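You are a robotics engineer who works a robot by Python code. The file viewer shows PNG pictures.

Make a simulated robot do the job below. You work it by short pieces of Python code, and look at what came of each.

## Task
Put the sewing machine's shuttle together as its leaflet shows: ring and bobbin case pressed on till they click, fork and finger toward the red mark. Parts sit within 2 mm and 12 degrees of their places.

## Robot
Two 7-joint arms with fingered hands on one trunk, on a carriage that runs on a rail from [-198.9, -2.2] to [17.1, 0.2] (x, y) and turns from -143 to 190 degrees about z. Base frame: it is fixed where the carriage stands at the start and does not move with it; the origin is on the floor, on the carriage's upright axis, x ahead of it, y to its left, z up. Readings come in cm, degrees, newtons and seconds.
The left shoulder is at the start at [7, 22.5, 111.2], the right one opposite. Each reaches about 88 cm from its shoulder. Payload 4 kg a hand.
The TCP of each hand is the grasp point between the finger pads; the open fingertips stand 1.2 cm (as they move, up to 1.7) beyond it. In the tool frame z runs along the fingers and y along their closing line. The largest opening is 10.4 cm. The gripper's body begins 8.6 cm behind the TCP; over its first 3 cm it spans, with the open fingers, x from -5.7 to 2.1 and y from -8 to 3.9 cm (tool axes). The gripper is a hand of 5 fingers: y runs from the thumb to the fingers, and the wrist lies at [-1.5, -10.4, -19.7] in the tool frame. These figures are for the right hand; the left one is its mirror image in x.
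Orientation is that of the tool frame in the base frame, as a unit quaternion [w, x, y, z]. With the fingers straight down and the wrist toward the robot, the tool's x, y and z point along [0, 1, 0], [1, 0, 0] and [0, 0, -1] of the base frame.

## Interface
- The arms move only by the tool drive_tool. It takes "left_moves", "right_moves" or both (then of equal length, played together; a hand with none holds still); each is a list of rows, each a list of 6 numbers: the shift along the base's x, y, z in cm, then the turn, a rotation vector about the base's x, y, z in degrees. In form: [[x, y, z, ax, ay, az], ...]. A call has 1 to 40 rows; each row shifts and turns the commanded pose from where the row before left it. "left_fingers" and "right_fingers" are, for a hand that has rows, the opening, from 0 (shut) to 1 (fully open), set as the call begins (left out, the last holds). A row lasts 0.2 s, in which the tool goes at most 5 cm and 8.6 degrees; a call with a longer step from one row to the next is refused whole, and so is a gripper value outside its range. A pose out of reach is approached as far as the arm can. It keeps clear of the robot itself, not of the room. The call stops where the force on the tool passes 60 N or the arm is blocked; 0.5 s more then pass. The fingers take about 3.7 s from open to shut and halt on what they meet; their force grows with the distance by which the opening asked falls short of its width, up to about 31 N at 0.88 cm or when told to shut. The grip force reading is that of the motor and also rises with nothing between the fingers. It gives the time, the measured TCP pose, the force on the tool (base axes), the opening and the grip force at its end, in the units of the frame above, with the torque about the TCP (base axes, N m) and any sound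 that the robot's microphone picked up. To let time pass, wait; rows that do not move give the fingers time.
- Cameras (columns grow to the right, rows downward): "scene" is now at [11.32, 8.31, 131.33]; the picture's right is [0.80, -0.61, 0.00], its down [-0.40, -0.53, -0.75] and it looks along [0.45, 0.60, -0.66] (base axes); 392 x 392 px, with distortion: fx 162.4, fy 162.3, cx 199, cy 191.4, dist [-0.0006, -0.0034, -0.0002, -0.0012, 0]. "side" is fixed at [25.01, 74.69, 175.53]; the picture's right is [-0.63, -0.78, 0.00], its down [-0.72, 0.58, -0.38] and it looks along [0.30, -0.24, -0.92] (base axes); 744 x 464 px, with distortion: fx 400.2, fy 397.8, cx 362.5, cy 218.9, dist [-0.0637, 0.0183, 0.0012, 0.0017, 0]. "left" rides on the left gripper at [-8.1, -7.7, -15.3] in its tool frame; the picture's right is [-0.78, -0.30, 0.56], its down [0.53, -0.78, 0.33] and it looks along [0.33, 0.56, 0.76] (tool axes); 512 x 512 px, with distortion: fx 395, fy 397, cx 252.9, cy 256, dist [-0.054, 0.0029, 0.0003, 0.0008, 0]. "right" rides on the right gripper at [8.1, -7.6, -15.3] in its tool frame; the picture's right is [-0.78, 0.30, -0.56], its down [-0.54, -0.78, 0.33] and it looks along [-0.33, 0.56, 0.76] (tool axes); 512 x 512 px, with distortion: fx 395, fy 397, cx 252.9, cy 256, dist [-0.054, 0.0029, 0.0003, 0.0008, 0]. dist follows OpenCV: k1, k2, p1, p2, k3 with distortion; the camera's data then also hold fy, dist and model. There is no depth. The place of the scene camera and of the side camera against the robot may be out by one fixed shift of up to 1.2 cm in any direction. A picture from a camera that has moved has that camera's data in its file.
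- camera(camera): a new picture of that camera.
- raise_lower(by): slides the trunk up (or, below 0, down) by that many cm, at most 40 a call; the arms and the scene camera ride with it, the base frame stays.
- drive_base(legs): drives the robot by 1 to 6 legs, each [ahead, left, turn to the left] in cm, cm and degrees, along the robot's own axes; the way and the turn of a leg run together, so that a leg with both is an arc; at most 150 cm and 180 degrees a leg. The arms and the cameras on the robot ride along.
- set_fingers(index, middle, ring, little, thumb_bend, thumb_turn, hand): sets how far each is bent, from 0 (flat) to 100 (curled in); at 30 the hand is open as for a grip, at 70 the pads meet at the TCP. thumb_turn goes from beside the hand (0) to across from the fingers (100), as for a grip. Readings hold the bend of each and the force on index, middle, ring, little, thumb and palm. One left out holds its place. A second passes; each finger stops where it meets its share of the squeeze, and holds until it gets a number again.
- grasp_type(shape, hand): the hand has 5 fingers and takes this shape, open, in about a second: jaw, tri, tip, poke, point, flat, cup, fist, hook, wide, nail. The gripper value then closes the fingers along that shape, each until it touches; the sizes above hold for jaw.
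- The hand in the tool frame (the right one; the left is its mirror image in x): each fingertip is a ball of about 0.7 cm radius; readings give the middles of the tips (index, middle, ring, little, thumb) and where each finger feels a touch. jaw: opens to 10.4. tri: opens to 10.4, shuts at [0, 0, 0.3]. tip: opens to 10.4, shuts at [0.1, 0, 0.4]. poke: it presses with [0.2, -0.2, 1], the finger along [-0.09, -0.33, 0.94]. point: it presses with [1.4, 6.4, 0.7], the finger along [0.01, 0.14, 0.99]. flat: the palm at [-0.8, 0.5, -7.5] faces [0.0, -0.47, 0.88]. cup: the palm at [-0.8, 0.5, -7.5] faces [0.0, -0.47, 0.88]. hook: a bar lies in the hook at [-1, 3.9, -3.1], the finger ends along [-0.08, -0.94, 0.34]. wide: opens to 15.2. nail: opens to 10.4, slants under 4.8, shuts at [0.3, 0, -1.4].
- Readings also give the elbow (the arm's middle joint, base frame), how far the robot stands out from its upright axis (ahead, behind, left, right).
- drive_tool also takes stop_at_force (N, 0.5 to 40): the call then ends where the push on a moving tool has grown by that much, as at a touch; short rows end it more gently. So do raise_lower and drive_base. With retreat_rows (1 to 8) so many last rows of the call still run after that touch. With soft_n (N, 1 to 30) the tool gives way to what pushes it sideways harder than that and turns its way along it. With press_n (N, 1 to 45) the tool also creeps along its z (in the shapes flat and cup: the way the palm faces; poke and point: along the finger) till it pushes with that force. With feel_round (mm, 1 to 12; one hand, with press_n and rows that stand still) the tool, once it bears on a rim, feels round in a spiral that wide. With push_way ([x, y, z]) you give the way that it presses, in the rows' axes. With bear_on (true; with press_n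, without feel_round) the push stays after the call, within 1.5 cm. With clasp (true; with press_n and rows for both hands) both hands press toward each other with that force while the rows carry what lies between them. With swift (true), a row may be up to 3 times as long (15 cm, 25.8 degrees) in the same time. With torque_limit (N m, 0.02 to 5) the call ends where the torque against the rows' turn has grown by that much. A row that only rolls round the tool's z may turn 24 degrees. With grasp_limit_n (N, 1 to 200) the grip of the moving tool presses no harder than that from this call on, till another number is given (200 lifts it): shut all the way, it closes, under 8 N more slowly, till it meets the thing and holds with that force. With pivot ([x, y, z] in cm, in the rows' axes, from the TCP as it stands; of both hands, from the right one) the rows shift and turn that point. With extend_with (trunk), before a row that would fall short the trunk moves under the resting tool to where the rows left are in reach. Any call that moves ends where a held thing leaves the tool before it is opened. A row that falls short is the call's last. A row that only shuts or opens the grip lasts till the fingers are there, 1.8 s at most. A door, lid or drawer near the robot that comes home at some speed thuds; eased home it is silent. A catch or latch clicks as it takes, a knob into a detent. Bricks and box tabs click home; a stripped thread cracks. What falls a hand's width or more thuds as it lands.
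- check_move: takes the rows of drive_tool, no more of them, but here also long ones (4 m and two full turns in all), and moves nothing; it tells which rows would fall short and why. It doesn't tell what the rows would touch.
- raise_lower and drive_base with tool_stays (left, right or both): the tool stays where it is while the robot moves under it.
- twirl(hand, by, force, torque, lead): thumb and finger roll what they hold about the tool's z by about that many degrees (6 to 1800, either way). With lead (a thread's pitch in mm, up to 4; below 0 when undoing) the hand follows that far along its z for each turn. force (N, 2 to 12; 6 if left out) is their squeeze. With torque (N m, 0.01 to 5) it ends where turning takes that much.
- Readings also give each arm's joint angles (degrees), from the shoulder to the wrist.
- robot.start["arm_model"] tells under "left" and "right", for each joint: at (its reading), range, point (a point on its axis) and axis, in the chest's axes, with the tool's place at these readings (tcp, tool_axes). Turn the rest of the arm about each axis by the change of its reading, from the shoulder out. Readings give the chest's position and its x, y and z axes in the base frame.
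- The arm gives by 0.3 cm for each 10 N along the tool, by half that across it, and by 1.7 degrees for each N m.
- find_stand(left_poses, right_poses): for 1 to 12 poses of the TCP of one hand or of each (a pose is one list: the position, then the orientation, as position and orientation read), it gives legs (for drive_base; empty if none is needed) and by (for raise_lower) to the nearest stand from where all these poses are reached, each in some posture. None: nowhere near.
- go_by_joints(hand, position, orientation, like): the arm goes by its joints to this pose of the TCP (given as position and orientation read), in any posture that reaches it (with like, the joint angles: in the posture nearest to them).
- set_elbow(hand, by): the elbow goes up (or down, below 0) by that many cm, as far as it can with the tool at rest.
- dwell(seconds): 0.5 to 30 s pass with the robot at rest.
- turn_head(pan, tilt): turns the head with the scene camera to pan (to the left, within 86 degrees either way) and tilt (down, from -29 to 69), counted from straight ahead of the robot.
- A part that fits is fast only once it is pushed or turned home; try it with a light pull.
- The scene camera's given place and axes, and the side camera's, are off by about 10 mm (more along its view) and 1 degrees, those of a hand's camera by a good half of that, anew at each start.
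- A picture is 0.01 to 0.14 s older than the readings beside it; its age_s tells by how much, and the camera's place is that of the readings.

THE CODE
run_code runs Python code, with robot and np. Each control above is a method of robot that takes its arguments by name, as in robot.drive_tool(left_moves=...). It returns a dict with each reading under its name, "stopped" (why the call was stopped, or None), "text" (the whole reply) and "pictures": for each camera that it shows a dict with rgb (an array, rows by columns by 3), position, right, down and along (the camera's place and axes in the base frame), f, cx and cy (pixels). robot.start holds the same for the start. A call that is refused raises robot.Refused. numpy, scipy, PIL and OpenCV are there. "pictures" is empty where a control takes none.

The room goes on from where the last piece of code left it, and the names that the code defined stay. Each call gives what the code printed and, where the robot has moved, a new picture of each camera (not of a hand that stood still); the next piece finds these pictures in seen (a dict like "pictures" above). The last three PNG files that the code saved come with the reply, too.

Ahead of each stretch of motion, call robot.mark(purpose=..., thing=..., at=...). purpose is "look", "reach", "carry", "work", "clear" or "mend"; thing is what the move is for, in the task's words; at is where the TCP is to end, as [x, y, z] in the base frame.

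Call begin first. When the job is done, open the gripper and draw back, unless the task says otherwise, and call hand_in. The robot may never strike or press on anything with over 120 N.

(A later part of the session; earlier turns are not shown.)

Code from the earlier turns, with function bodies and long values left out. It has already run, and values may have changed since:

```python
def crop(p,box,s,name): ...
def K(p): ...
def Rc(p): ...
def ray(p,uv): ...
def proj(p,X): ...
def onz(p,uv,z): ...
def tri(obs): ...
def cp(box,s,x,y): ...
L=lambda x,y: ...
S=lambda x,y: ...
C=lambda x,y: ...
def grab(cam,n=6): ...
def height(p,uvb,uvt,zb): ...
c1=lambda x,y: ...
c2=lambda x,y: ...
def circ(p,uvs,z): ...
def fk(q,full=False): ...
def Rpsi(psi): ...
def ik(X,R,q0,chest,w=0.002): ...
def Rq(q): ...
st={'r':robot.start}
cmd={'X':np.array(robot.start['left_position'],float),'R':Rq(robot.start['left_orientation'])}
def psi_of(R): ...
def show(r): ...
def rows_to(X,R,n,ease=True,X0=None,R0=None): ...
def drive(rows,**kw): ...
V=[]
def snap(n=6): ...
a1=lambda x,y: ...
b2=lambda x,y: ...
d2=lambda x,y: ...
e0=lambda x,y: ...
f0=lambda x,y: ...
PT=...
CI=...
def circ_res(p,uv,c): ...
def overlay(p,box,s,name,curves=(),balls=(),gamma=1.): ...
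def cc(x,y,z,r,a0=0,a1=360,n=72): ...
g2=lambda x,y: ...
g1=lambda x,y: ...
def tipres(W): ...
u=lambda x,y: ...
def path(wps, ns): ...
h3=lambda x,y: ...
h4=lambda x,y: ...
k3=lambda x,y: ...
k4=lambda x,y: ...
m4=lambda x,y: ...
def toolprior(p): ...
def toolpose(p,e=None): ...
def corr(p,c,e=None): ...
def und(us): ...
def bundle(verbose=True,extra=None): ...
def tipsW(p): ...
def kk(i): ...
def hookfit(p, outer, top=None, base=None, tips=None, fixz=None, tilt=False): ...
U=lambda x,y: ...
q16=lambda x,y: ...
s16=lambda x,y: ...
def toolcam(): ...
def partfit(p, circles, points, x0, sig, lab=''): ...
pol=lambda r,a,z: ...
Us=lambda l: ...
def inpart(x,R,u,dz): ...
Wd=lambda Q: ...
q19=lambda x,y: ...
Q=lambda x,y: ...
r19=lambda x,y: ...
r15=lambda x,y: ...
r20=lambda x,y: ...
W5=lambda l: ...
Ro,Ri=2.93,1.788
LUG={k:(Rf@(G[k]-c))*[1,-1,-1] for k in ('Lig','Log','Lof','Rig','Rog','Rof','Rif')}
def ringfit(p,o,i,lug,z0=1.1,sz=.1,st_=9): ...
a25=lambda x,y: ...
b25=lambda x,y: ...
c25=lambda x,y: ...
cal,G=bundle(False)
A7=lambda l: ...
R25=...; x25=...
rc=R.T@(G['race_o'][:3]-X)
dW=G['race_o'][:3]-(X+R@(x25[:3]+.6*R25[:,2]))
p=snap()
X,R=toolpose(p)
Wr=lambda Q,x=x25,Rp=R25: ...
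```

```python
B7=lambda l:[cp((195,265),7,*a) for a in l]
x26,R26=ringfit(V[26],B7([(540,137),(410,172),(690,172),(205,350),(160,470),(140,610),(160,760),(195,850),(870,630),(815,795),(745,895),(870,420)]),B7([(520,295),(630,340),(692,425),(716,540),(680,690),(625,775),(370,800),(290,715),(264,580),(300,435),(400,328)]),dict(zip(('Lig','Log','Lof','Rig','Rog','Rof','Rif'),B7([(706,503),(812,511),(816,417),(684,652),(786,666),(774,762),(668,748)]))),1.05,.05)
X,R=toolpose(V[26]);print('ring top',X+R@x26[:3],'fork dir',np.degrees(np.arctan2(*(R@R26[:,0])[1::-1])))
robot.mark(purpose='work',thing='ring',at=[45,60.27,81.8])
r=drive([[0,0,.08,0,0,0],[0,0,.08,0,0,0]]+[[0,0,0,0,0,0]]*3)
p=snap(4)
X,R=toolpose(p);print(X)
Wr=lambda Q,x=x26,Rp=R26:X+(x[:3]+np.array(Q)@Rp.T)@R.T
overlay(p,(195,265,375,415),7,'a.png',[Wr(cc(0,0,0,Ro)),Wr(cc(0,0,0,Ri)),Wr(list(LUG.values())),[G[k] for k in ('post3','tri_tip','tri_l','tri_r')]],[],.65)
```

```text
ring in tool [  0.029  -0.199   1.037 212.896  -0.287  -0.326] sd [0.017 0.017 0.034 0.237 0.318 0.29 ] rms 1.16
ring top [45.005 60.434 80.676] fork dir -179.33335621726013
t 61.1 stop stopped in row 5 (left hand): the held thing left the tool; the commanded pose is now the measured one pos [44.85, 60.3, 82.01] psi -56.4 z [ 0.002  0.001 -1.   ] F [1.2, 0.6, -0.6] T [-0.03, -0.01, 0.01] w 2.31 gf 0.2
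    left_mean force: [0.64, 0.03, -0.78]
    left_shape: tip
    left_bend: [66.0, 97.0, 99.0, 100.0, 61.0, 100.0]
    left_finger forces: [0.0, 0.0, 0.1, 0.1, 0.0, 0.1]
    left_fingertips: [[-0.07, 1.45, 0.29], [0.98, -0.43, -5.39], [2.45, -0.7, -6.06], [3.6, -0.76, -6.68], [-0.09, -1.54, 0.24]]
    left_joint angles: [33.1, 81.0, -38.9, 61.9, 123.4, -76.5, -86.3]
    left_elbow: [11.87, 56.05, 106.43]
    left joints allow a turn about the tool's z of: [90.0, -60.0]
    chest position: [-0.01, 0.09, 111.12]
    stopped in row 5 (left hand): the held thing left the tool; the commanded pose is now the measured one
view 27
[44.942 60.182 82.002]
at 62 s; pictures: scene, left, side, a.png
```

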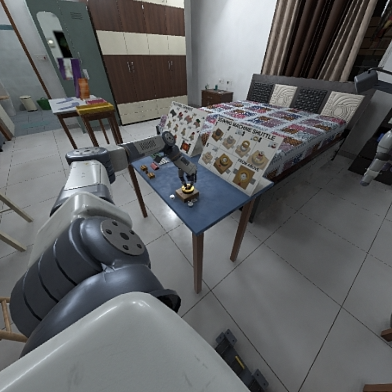

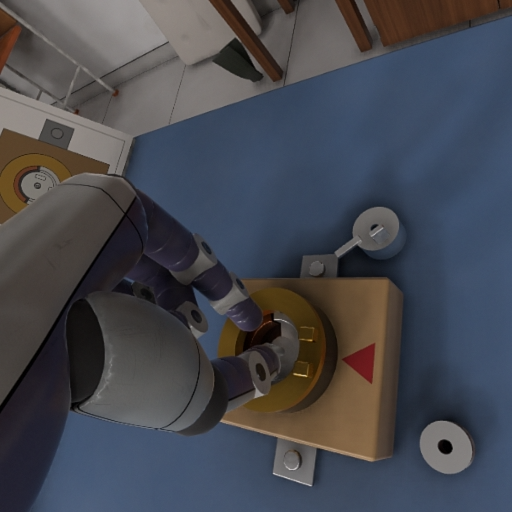

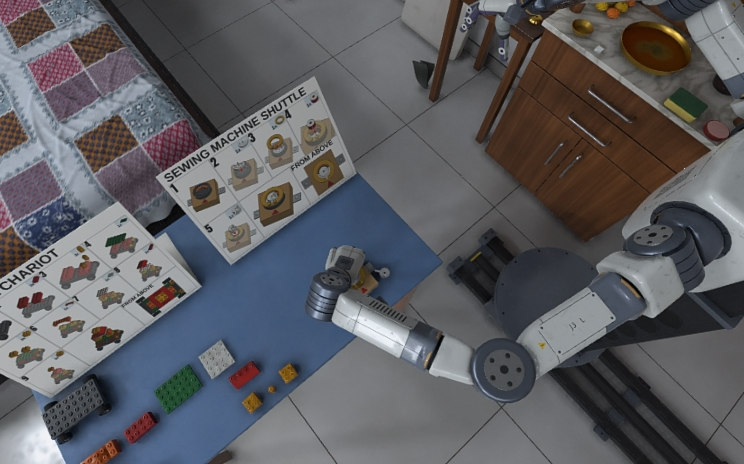

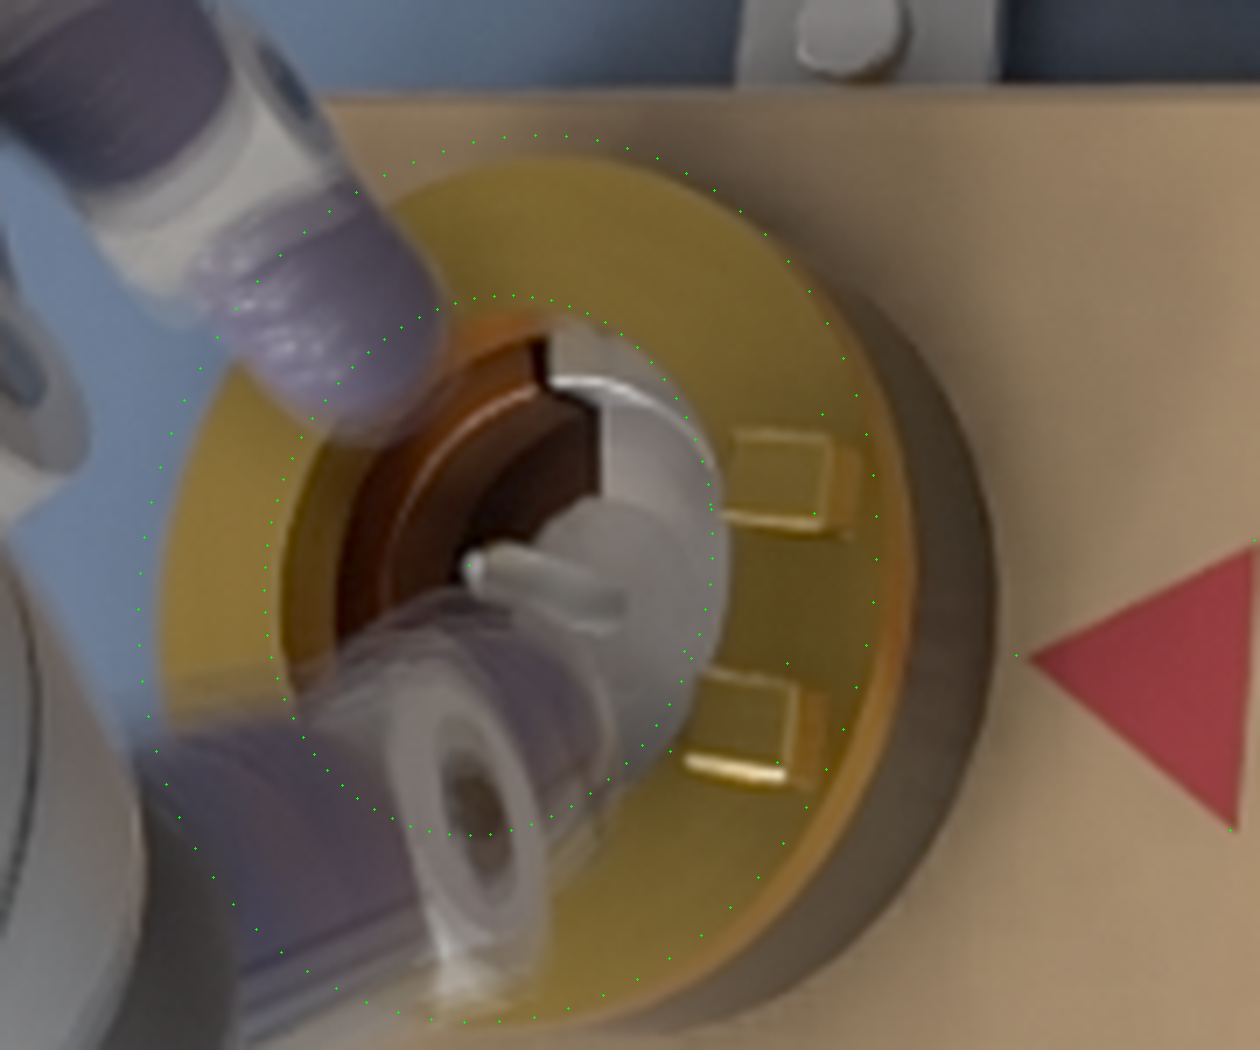

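```python
Bb=G['bob_o']
T=np.r_[Bb[:2],78.9]-Rpsi(-78)@np.array([-.03,-.08,0])
rows=path([(cmd['X']+[-.05,0,1.0],-56.6),([39,62.8,83.0],-75),([T[0],T[1],81],-78),(T,-78)],[3,5,3,3])
print(robot.check_move(left_moves=rows)['text'])
robot.mark(purpose='reach',thing='bobbin',at=[T[0],T[1],77.4])
r=drive(rows,left_fingers=0.29,grasp_limit_n=3)
p=snap()
X,R=toolpose(p);print(X,T)
overlay(p,(200,270,340,400),8,'a.png',[cc(*Bb)],tipsW(p),.7)
```

```text
max step 1.6963601294159874 5.056060115792596
every row is in reach
left fingertips at the last pose, as now bent (base frame): [[37.7, 62.3, 78.5], [38.4, 63.8, 83.7], [39.9, 64.4, 84.5], [41.0, 64.8, 85.2], [37.4, 64.2, 78.7]]
t 65.0 stop None pos [37.53, 63.12, 79.11] psi -77.8 z [ 0.004 -0.004 -1.   ] F [-0.4, -0.6, -0.3] T [0.01, 0.0, -0.01] w 2.95 gf 0.0
    left_shape: tip
    left_bend: [58.0, 93.0, 95.0, 97.0, 59.0, 100.0]
    left_finger forces: [0.0, 0.0, 0.0, 0.0, 0.0, 0.1]
    left_fingertips: [[-0.02, 2.19, 0.38], [0.91, -0.3, -4.7], [2.47, -0.72, -5.53], [3.72, -0.9, -6.2], [0.04, -2.29, 0.32]]
    left_joint angles: [27.4, 81.5, -39.4, 54.1, 125.6, -90.0, -113.6]
    left_elbow: [11.33, 55.84, 106.61]
    left joints allow a turn about the tool's z of: [70.0, -130.0]
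    chest position: [-0.03, 0.06, 111.12]
view 28
[37.577 63.133 79.065] [37.523 63.202 78.9  ]
at 65 s; pictures: scene, left, side, a.png
```

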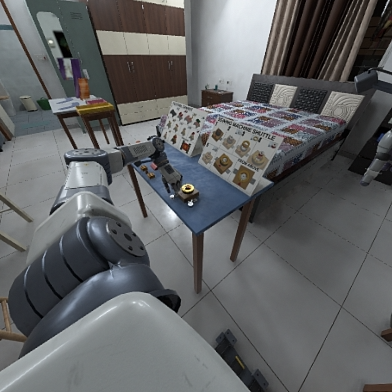

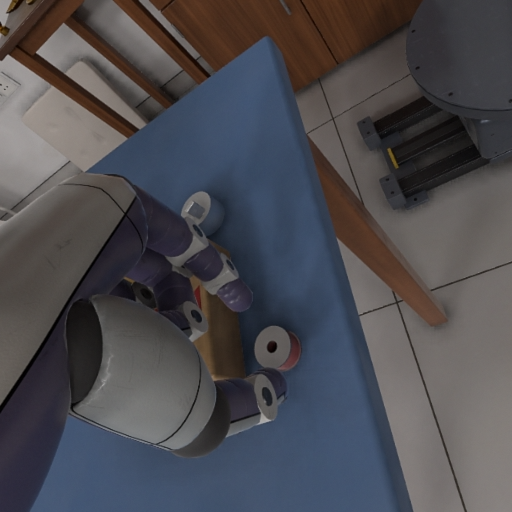

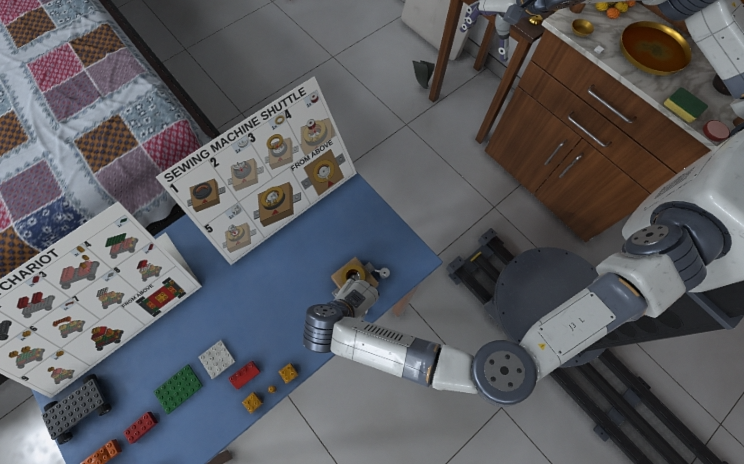

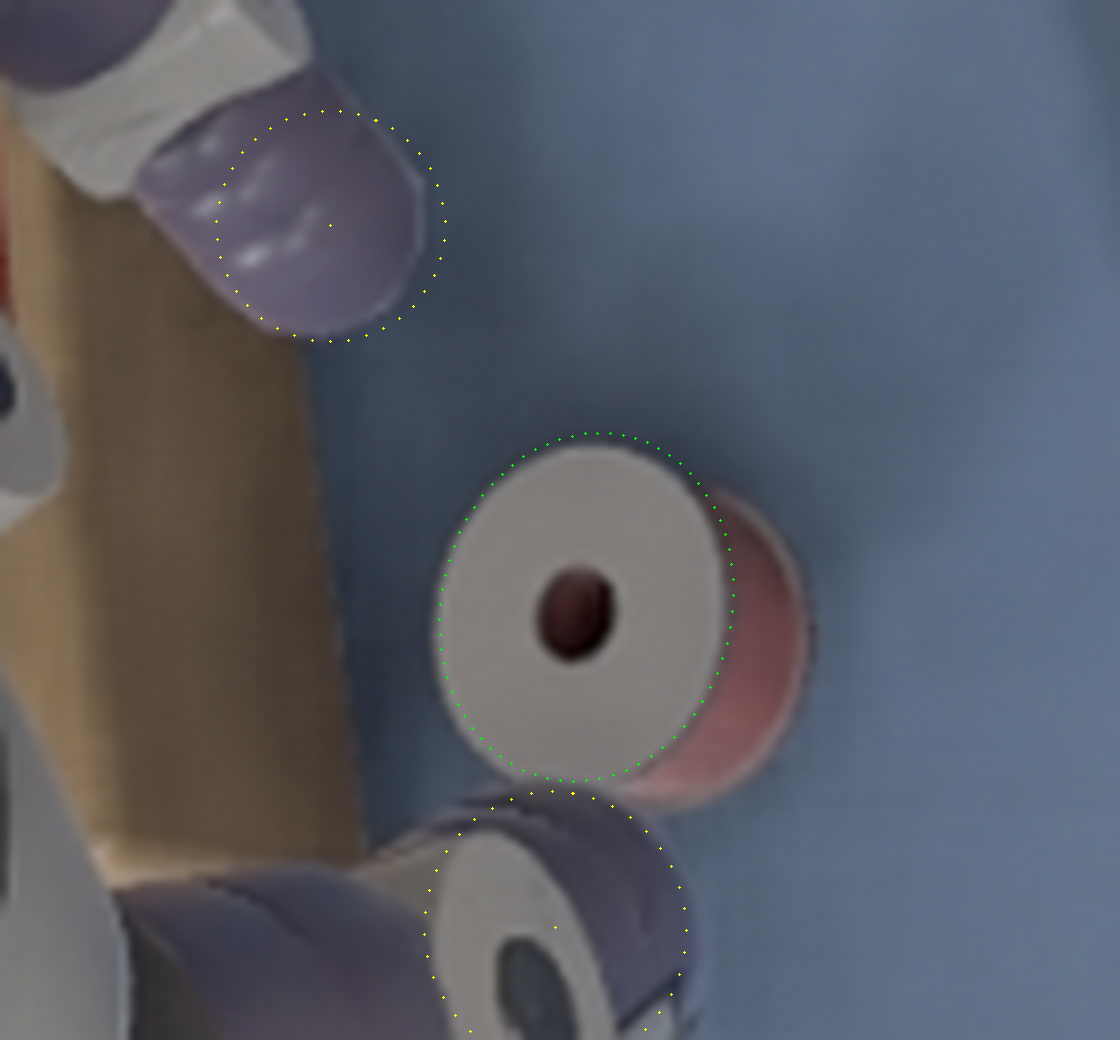

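```python
Rb=Bb[3]
def bobfit(p,top,hole,bot,z0,sz=.05,st_=9,hb=1.22):
    return partfit(p,[(Rb,0,Us(top)),(Rb,hb,Us(bot))],[([0,0,0],U(*hole))] if hole else [],[0,-.1,z0,0,0,0],[9,9,sz,1,st_,st_],'bobbin')
top28=[(590,444),(675,480),(725,590),(700,705),(640,765),(490,760),(433,630),(460,520),(520,462)]
for hb in (1.1,1.2,1.3): xb,Rb28=bobfit(V[28],top28,(576,614),[(785,550),(812,635),(785,740),(730,795),(665,816)],X[2]-Bb[2],st_=.2,hb=hb)
xb,Rb28=bobfit(V[28],top28,(576,614),[],X[2]-Bb[2],st_=.2)
d=R@(xb[:3]-[-.02,-.06,0]);print(d)
dz=d[2]+.08
r=drive([[d[0]*.5,d[1]*.5,dz*.15,0,0,0],[d[0]*.5,d[1]*.5,dz*.25,0,0,0],[0,0,dz*.25,0,0,0],[0,0,dz*.2,0,0,0],[0,0,dz*.15,0,0,0]],stop_at_force=3,left_fingers=.25)
p=snap()
X,R=toolpose(p);print(X)
overlay(p,(200,270,340,400),8,'a.png',[cc(*Bb)],tipsW(p),.7)
```

```text
bobbin in tool [ 0.005 -0.199  1.768  0.     0.035  0.049] sd [0.021 0.018 0.042 1.    0.194 0.195] rms 0.92
bobbin in tool [ 0.041 -0.168  1.819 -0.    -0.029  0.142] sd [0.021 0.018 0.042 1.    0.193 0.194] rms 1.13
bobbin in tool [ 0.076 -0.137  1.868 -0.    -0.113  0.257] sd [0.021 0.018 0.042 1.    0.192 0.193] rms 1.70
bobbin in tool [ 0.004 -0.183  1.782  0.    -0.033  0.004] sd [0.023 0.021 0.045 1.    0.197 0.197] rms 0.65
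[ 0.004  0.119 -1.783]
t 66.8 stop stopped in row 5 (left hand): the force on the tool changed by as much as was asked; the commanded pose now lies on the row's line, as far along as the tool got pos [37.54, 63.3, 77.4] psi -77.8 z [ 0.004 -0.004 -1.   ] F [0.2, 0.0, -0.1] T [-0.02, 0.02, 0.01] w 2.47 gf 0.1
    left_shape: tip
    left_bend: [59.0, 93.0, 95.0, 96.0, 61.0, 100.0]
    left_finger forces: [0.1, 0.1, 0.0, 0.1, 0.1, 0.1]
    left_fingertips: [[0.11, 2.02, 0.42], [0.78, -0.38, -4.73], [2.47, -0.72, -5.53], [3.61, -0.75, -6.22], [0.02, -2.07, 0.34]]
    left_joint angles: [27.3, 79.5, -39.6, 51.8, 124.5, -89.6, -115.1]
    left_elbow: [12.07, 55.56, 105.1]
    left joints allow a turn about the tool's z of: [70.0, -130.0]
    chest position: [-0.03, 0.06, 111.11]
    stopped in row 5 (left hand): the force on the tool changed by as much as was asked; the commanded pose now lies on the row's line, as far along as the tool got
view 29
[37.635 63.265 77.345]
at 67 s; pictures: scene, left, side, a.png
```

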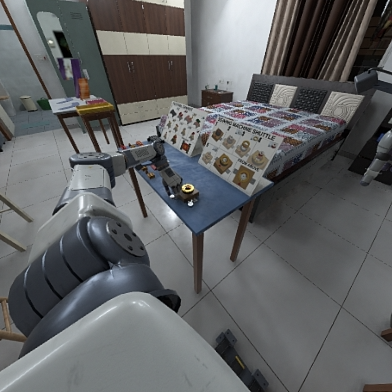

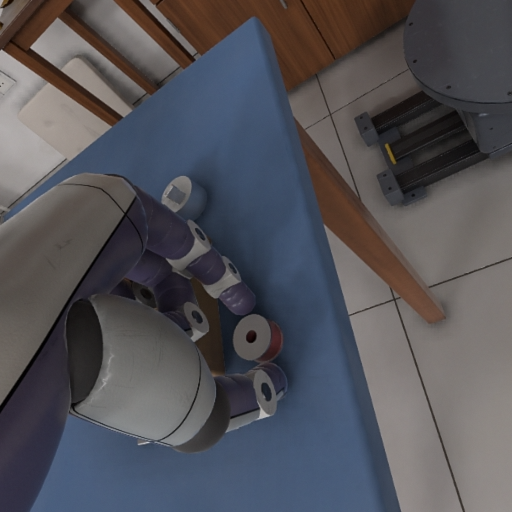

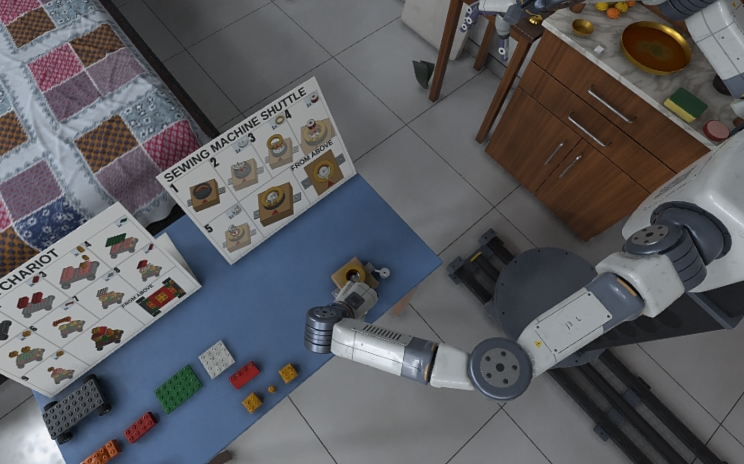

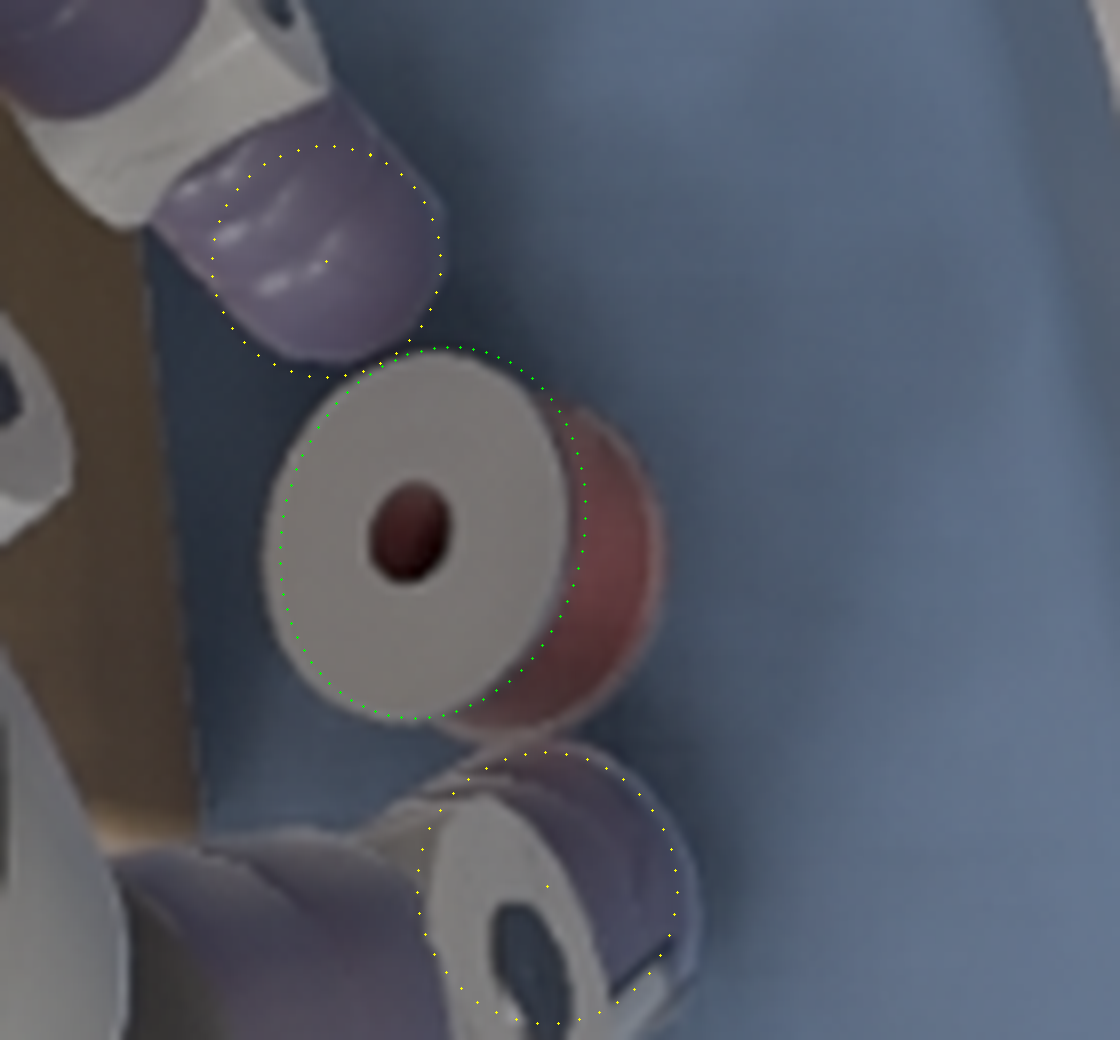

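```python
xb,_=bobfit(V[29],[(440,351),(525,390),(570,505),(545,620),(480,700),(400,723),(310,682),(263,565),(290,445),(360,375)],(410,532),[(630,455),(666,560),(640,660),(580,725)],.1,.1,st_=.2,hb=1.1)
assert abs(xb[0])<.12
r=drive([[0,0,0,0,0,0]]*3,left_fingers=0.0,grasp_limit_n=3.5)
p=snap(3)
overlay(p,(200,270,340,400),8,'a.png',[],tipsW(p),.7)
ff=r['left_finger forces']
if min(ff[0],ff[4])>1 and r['left_gripper_width']>1:
    robot.mark(purpose='carry',thing='bobbin',at=[44.9,60.4,82])
    r=drive([[0,0,.15,0,0,0],[0,0,.45,0,0,0],[0,0,.6,0,0,0],[0,0,.4,0,0,0]])
    p=snap(4)
    overlay(p,(200,270,340,400),8,'b.png',[],tipsW(p),.7)
```

```text
bobbin in tool [-0.038 -0.015  0.048  0.    -0.056  0.124] sd [0.03  0.028 0.058 1.    0.195 0.194] rms 0.96
t 68.1 stop None pos [37.54, 63.3, 77.41] psi -77.8 z [ 0.004 -0.004 -1.   ] F [0.4, 0.0, 0.6] T [-0.04, 0.01, 0.03] w 1.24 gf 3.7
    left_mean force: [-0.2, 0.03, 0.64]
    left_shape: tip
    left_bend: [63.0, 97.0, 98.0, 99.0, 65.0, 100.0]
    left_finger forces: [5.7, 0.0, 0.0, 0.0, 5.5, 0.0]
    left_fingertips: [[-0.07, 1.41, 0.33], [0.75, -0.46, -5.25], [2.47, -0.74, -6.07], [3.61, -0.82, -6.62], [-0.04, -1.57, 0.24]]
    left_touch: [[-0.12, 0.92, 0.5], -, -, -, [0.14, -0.97, 0.47]]
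    left_joint angles: [27.3, 79.4, -39.5, 51.8, 124.5, -89.6, -115.1]
    left_elbow: [12.07, 55.56, 105.1]
    left joints allow a turn about the tool's z of: [70.0, -130.0]
    chest position: [-0.04, 0.05, 111.12]
view 30
t 69.4 stop None pos [37.73, 63.26, 79.0] psi -77.8 z [ 0.004 -0.004 -1.   ] F [-0.9, -0.4, 0.0] T [-0.01, -0.02, -0.03] w 1.23 gf 3.2
    left_shape: tip
    left_bend: [63.0, 97.0, 99.0, 100.0, 65.0, 100.0]
    left_finger forces: [5.2, 0.0, 0.1, 0.0, 5.1, 0.1]
    left_fingertips: [[-0.03, 1.44, 0.35], [0.82, -0.5, -5.38], [2.47, -0.63, -6.1], [3.62, -0.72, -6.69], [-0.04, -1.57, 0.24]]
    left_touch: [[-0.12, 1.04, 0.37], -, -, -, [0.05, -0.96, 0.34]]
    left_joint angles: [27.5, 81.0, -38.9, 53.5, 124.9, -90.4, -113.7]
    left_elbow: [11.31, 55.83, 106.28]
    left joints allow a turn about the tool's z of: [70.0, -130.0]
    chest position: [-0.03, 0.06, 111.12]
view 31
at 69 s; pictures: scene, left, side, a.png, b.png
```

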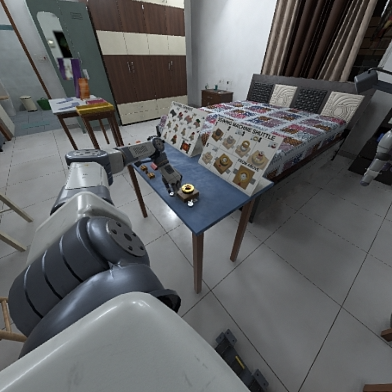

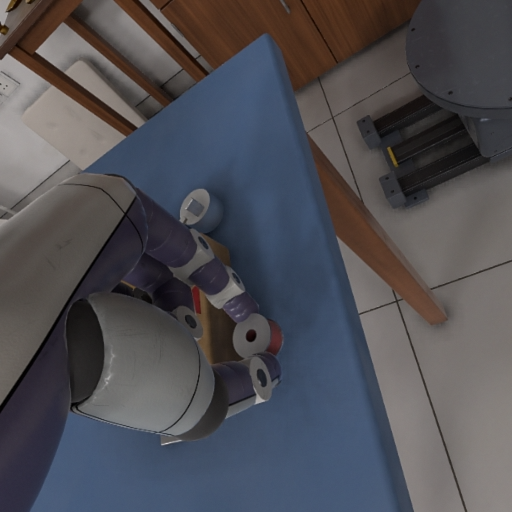

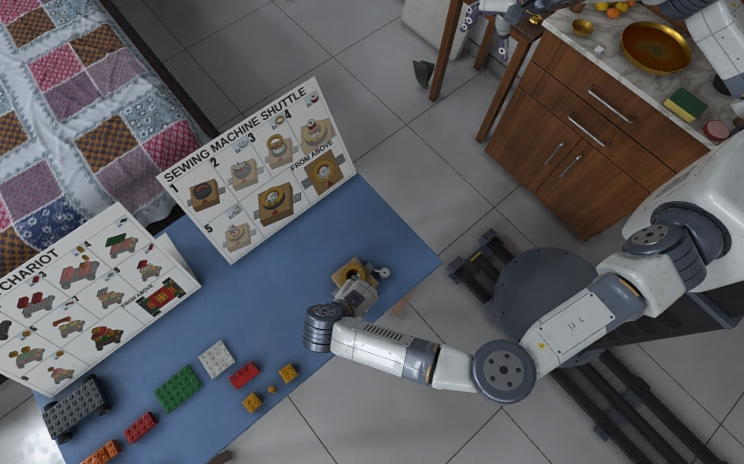

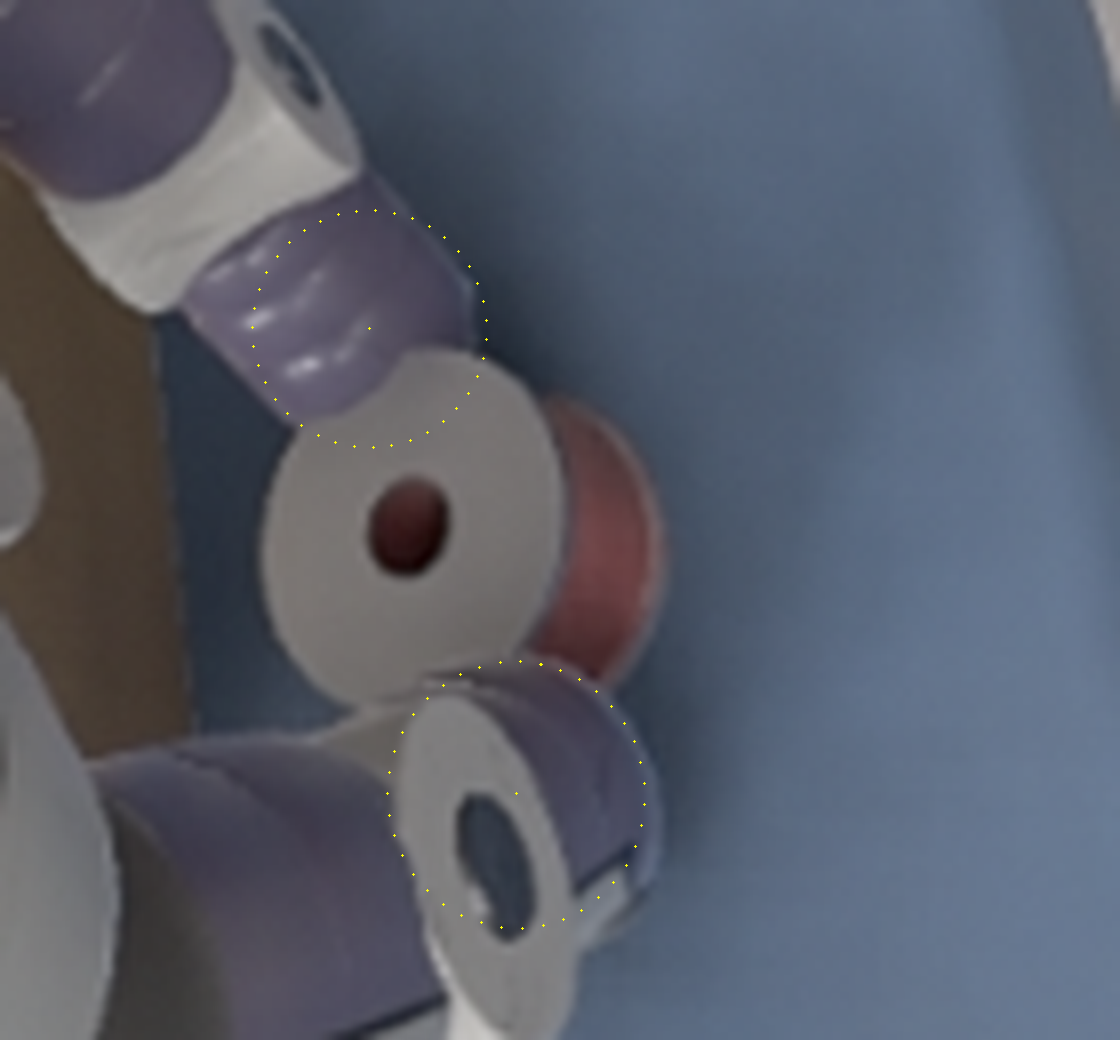

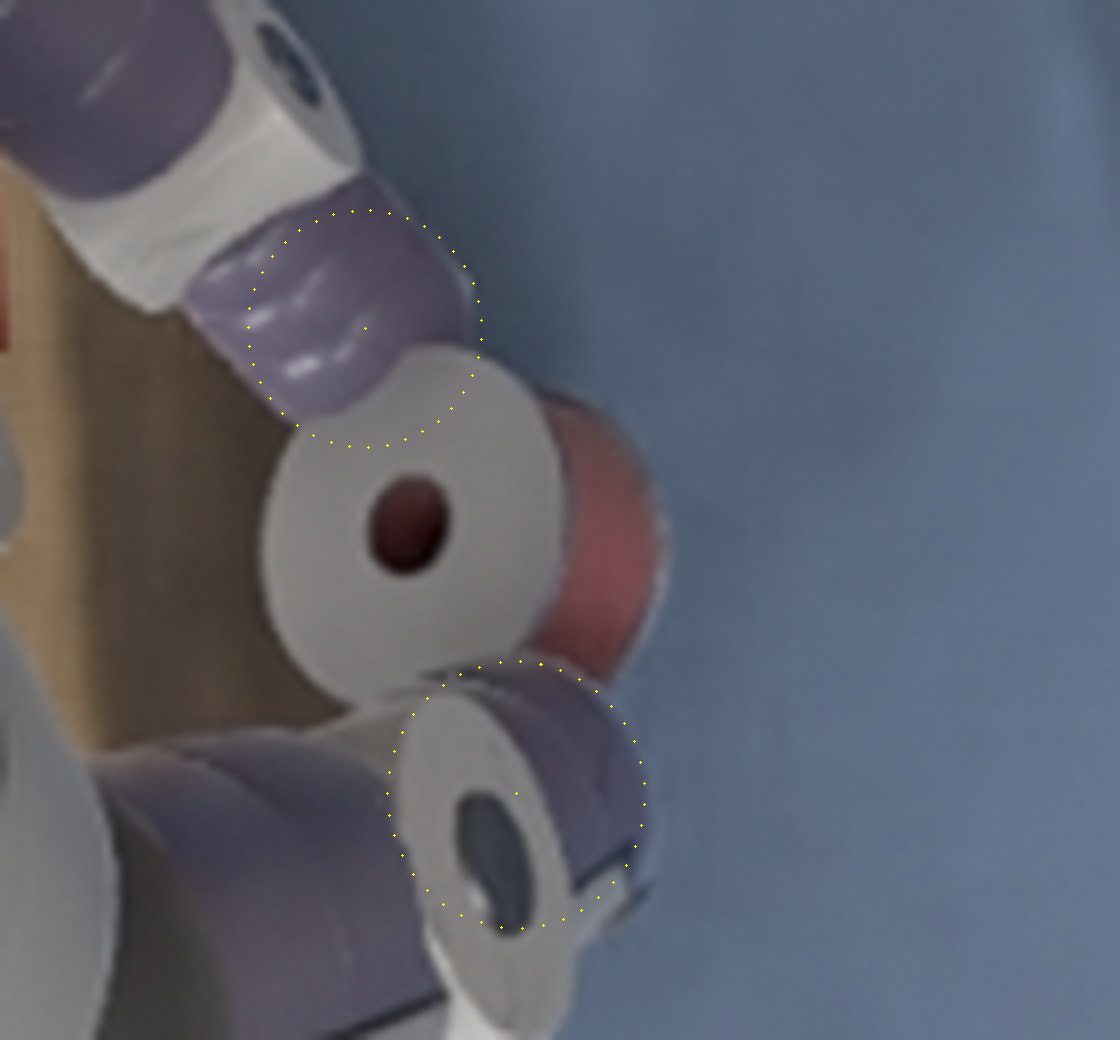

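```python
T=np.r_[G['post3'][:2],82.8]-Rpsi(-62)@np.array([-.02,.02,0])
rows=path([([38.6,62.9,82.9],-75),([43.6,60.9,83.4],-64),(T,-62)],[4,4,3])
r=drive(rows)
p=snap()
X,R=toolpose(p);print(X,T)
c=G['race_o']
overlay(p,(205,270,385,420),7,'a.png',[cc(c[0],c[1],80.66,Ro),cc(c[0],c[1],80.66,Ri),[G[k] for k in ('post3','tri_tip','tri_l','tri_r')]],[],.65)
overlay(p,(200,270,340,400),8,'b.png',[],[],.7)
```

```text
max step 1.6671407300865646 3.3851644099528424
t 72.0 stop None pos [44.94, 60.39, 82.72] psi -62.1 z [-0.008 -0.002 -1.   ] F [0.5, 0.4, -0.7] T [0.0, -0.02, 0.0] w 1.23 gf 3.8
    left_shape: tip
    left_bend: [63.0, 97.0, 99.0, 100.0, 65.0, 100.0]
    left_finger forces: [5.1, 0.0, 0.0, 0.0, 5.1, 0.1]
    left_fingertips: [[-0.03, 1.44, 0.35], [0.82, -0.5, -5.38], [2.47, -0.63, -6.1], [3.62, -0.72, -6.69], [-0.04, -1.57, 0.24]]
    left_touch: [[-0.07, 0.99, 0.38], -, -, -, [0.08, -1.08, 0.25]]
    left_joint angles: [35.6, 77.7, -35.4, 58.1, 118.1, -84.4, -89.7]
    left_elbow: [13.27, 55.42, 105.15]
    left joints allow a turn about the tool's z of: [80.0, -70.0]
    chest position: [-0.03, 0.06, 111.12]
view 32
[44.978 60.375 82.635] [44.865 60.452 82.8  ]
at 72 s; pictures: scene, left, side, a.png, b.png
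```

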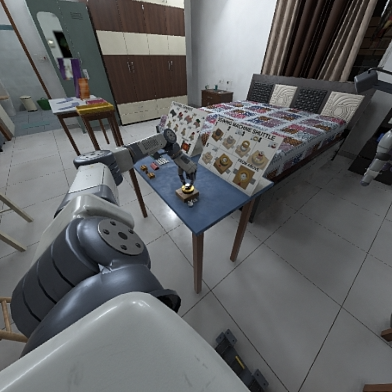

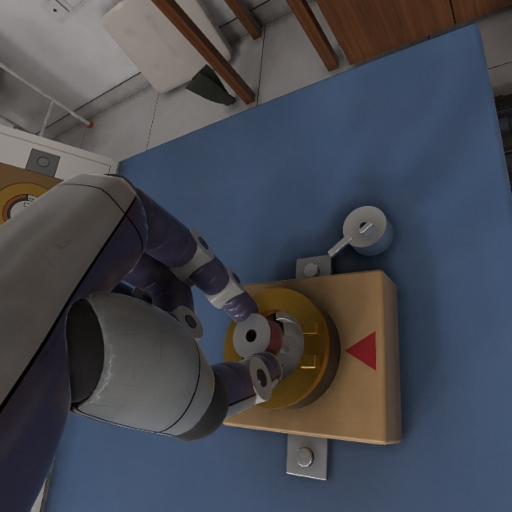

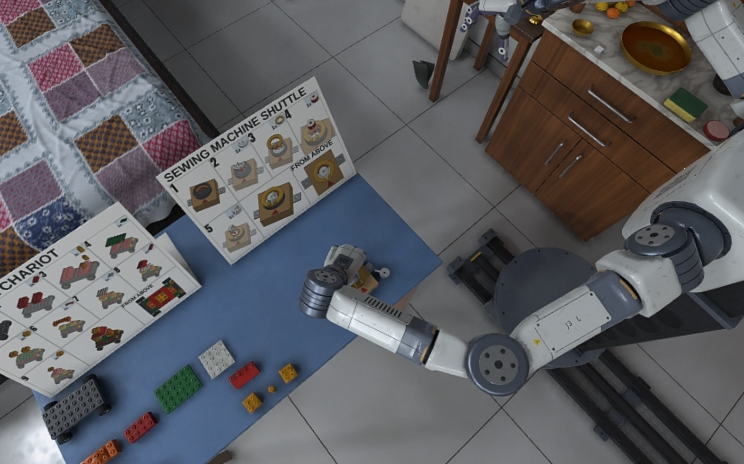

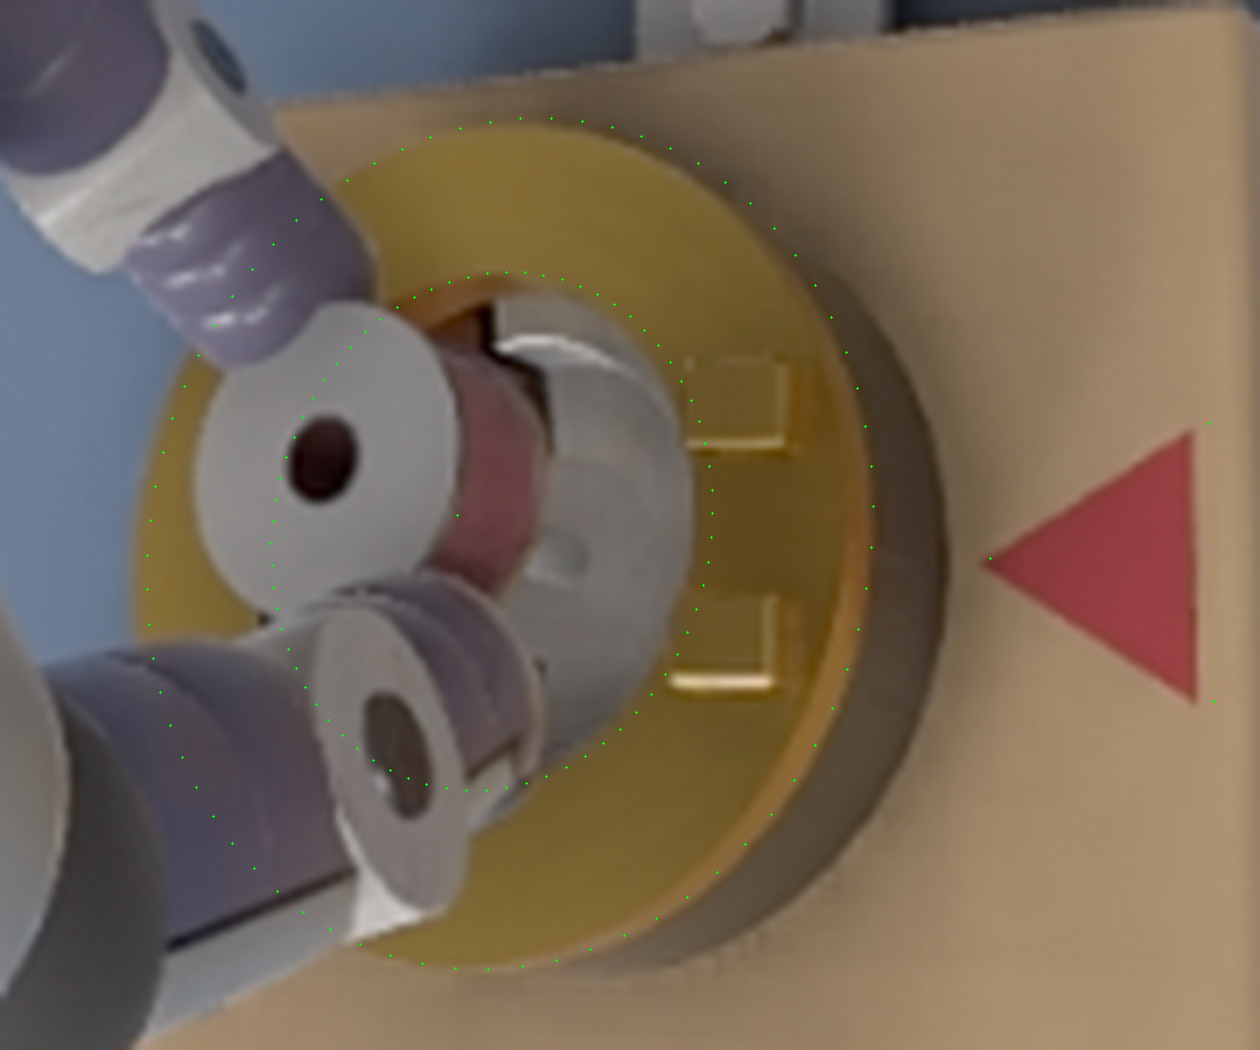

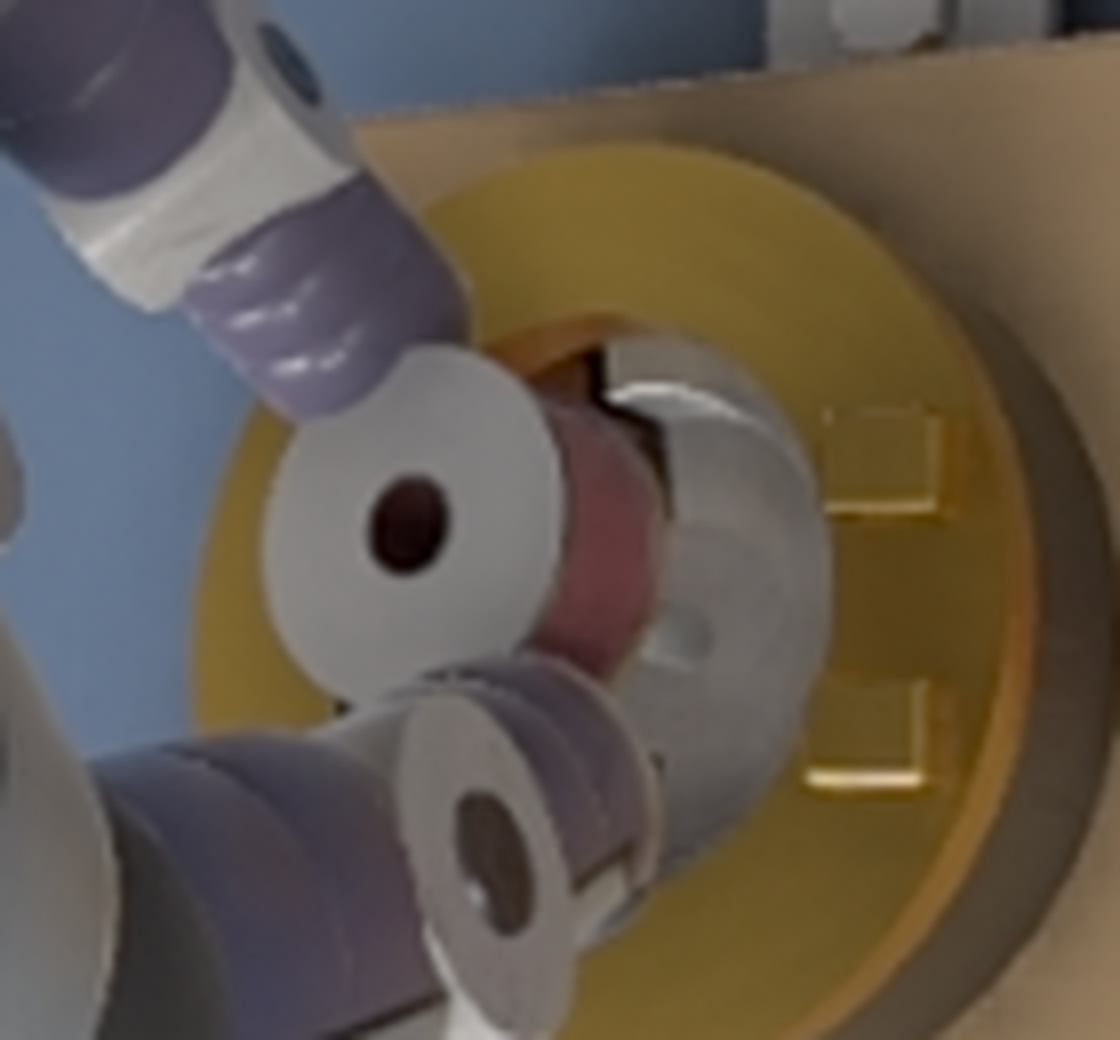

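```python
x32,R32=ringfit(V[32],A7([(390,150),(520,123),(660,160),(765,255),(185,365),(145,460),(132,580),(848,510),(820,680),(735,835),(620,928),(480,968),(380,950)]),A7([(495,275),(600,308),(665,395),(693,520),(668,650),(590,745),(420,292)]),dict(zip(('Lig','Log','Lof','Rog','Rof','Rif'),A7([(686,445),(785,443),(783,353),(778,594),(772,686),(668,686)]))),X[2]-80.66,.06,.3)
print('post base',inpart(x32,R32,U(682,634),1.42))
print('post top rel ring, view 26',inpart(x26,R26,B7([(458,551)])[0],-.33),inpart(x26,R26,B7([(585,590)])[0],1.42))
xb,Rbb=bobfit(V[32],[(440,343),(520,382),(565,495),(545,610),(330,693),(275,620),(262,545),(285,450)],(409,525),[(630,440),(668,545),(650,630),(620,680)],.08,.05,hb=1.1)
bot=xb[:3]+1.1*Rbb[:,2];pt=x32[:3]-.33*R32[:,2];print(bot,pt,R@(pt-bot))
```

```text
ring in tool [  0.125  -0.005   2.023 207.605  -0.184  -0.3  ] sd [0.015 0.015 0.032 0.23  0.239 0.214] rms 1.09
post base [-52.523 -57.23    1.42 ]
post top rel ring, view 26 [-54.471 -61.399  -0.33 ] [-56.603 -54.358   1.42 ]
bobbin in tool [-0.044  0.04   0.066  0.     0.231  0.108] sd [0.022 0.022 0.042 1.    1.27  0.938] rms 0.51
[-0.035  0.037  1.166] [ 0.125 -0.007  1.693] [ 0.117  0.113 -0.527]
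at 72 s; pictures: none, as the robot has not moved
```

```python
def inpart(x,R,u,dz):
    o,d=ray(toolcam(),u);o=R.T@(o-x[:3]);d=R.T@d;return o+d*(dz-o[2])/d[2]
print('post base',inpart(x32,R32,U(682,634),1.40))
print('post rel ring, view 26',inpart(x26,R26,B7([(458,551)])[0],-.33),inpart(x26,R26,B7([(585,590)])[0],1.40))
print(cmd['X'],st['r']['left_position'])
```

```text
post base [ 0.002 -0.012  1.4  ]
post rel ring, view 26 [ 0.061  0.001 -0.33 ] [0.006 0.009 1.4  ]
[44.865 60.452 82.8  ] [44.94, 60.39, 82.72]
at 72 s; pictures: none, as the robot has not moved
```

```python
r=drive([[.06,.06,-.1,0,0,0],[.05,.05,-.15,0,0,0]]+[[0,0,-.1,0,0,0]]*7,stop_at_force=2.5)
p=snap()
X,R=toolpose(p);print(X)
overlay(p,(200,270,340,400),8,'b.png',[],[],.7)
```

```text
t 74.1 stop None pos [44.97, 60.56, 81.83] psi -62.1 z [-0.006  0.    -1.   ] F [1.6, 0.3, 1.9] T [0.04, 0.0, -0.05] w 1.24 gf 3.4
    left_shape: tip
    left_bend: [63.0, 97.0, 99.0, 100.0, 65.0, 100.0]
    left_finger forces: [5.2, 0.0, 0.0, 0.0, 6.8, 0.0]
    left_fingertips: [[-0.03, 1.44, 0.35], [0.82, -0.5, -5.38], [2.42, -0.54, -6.12], [3.62, -0.69, -6.77], [-0.04, -1.57, 0.24]]
    left_touch: [[-0.05, 0.96, 0.33], -, -, -, [-0.08, -1.17, 0.61]]
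    left_joint angles: [35.5, 76.6, -35.5, 56.8, 117.5, -84.2, -90.7]
    left_elbow: [13.33, 55.4, 104.91]
    left joints allow a turn about the tool's z of: [80.0, -60.0]
    chest position: [-0.04, 0.04, 111.12]
view 33
[45.078 60.505 81.806]
at 74 s; pictures: scene, left, side, b.png
```

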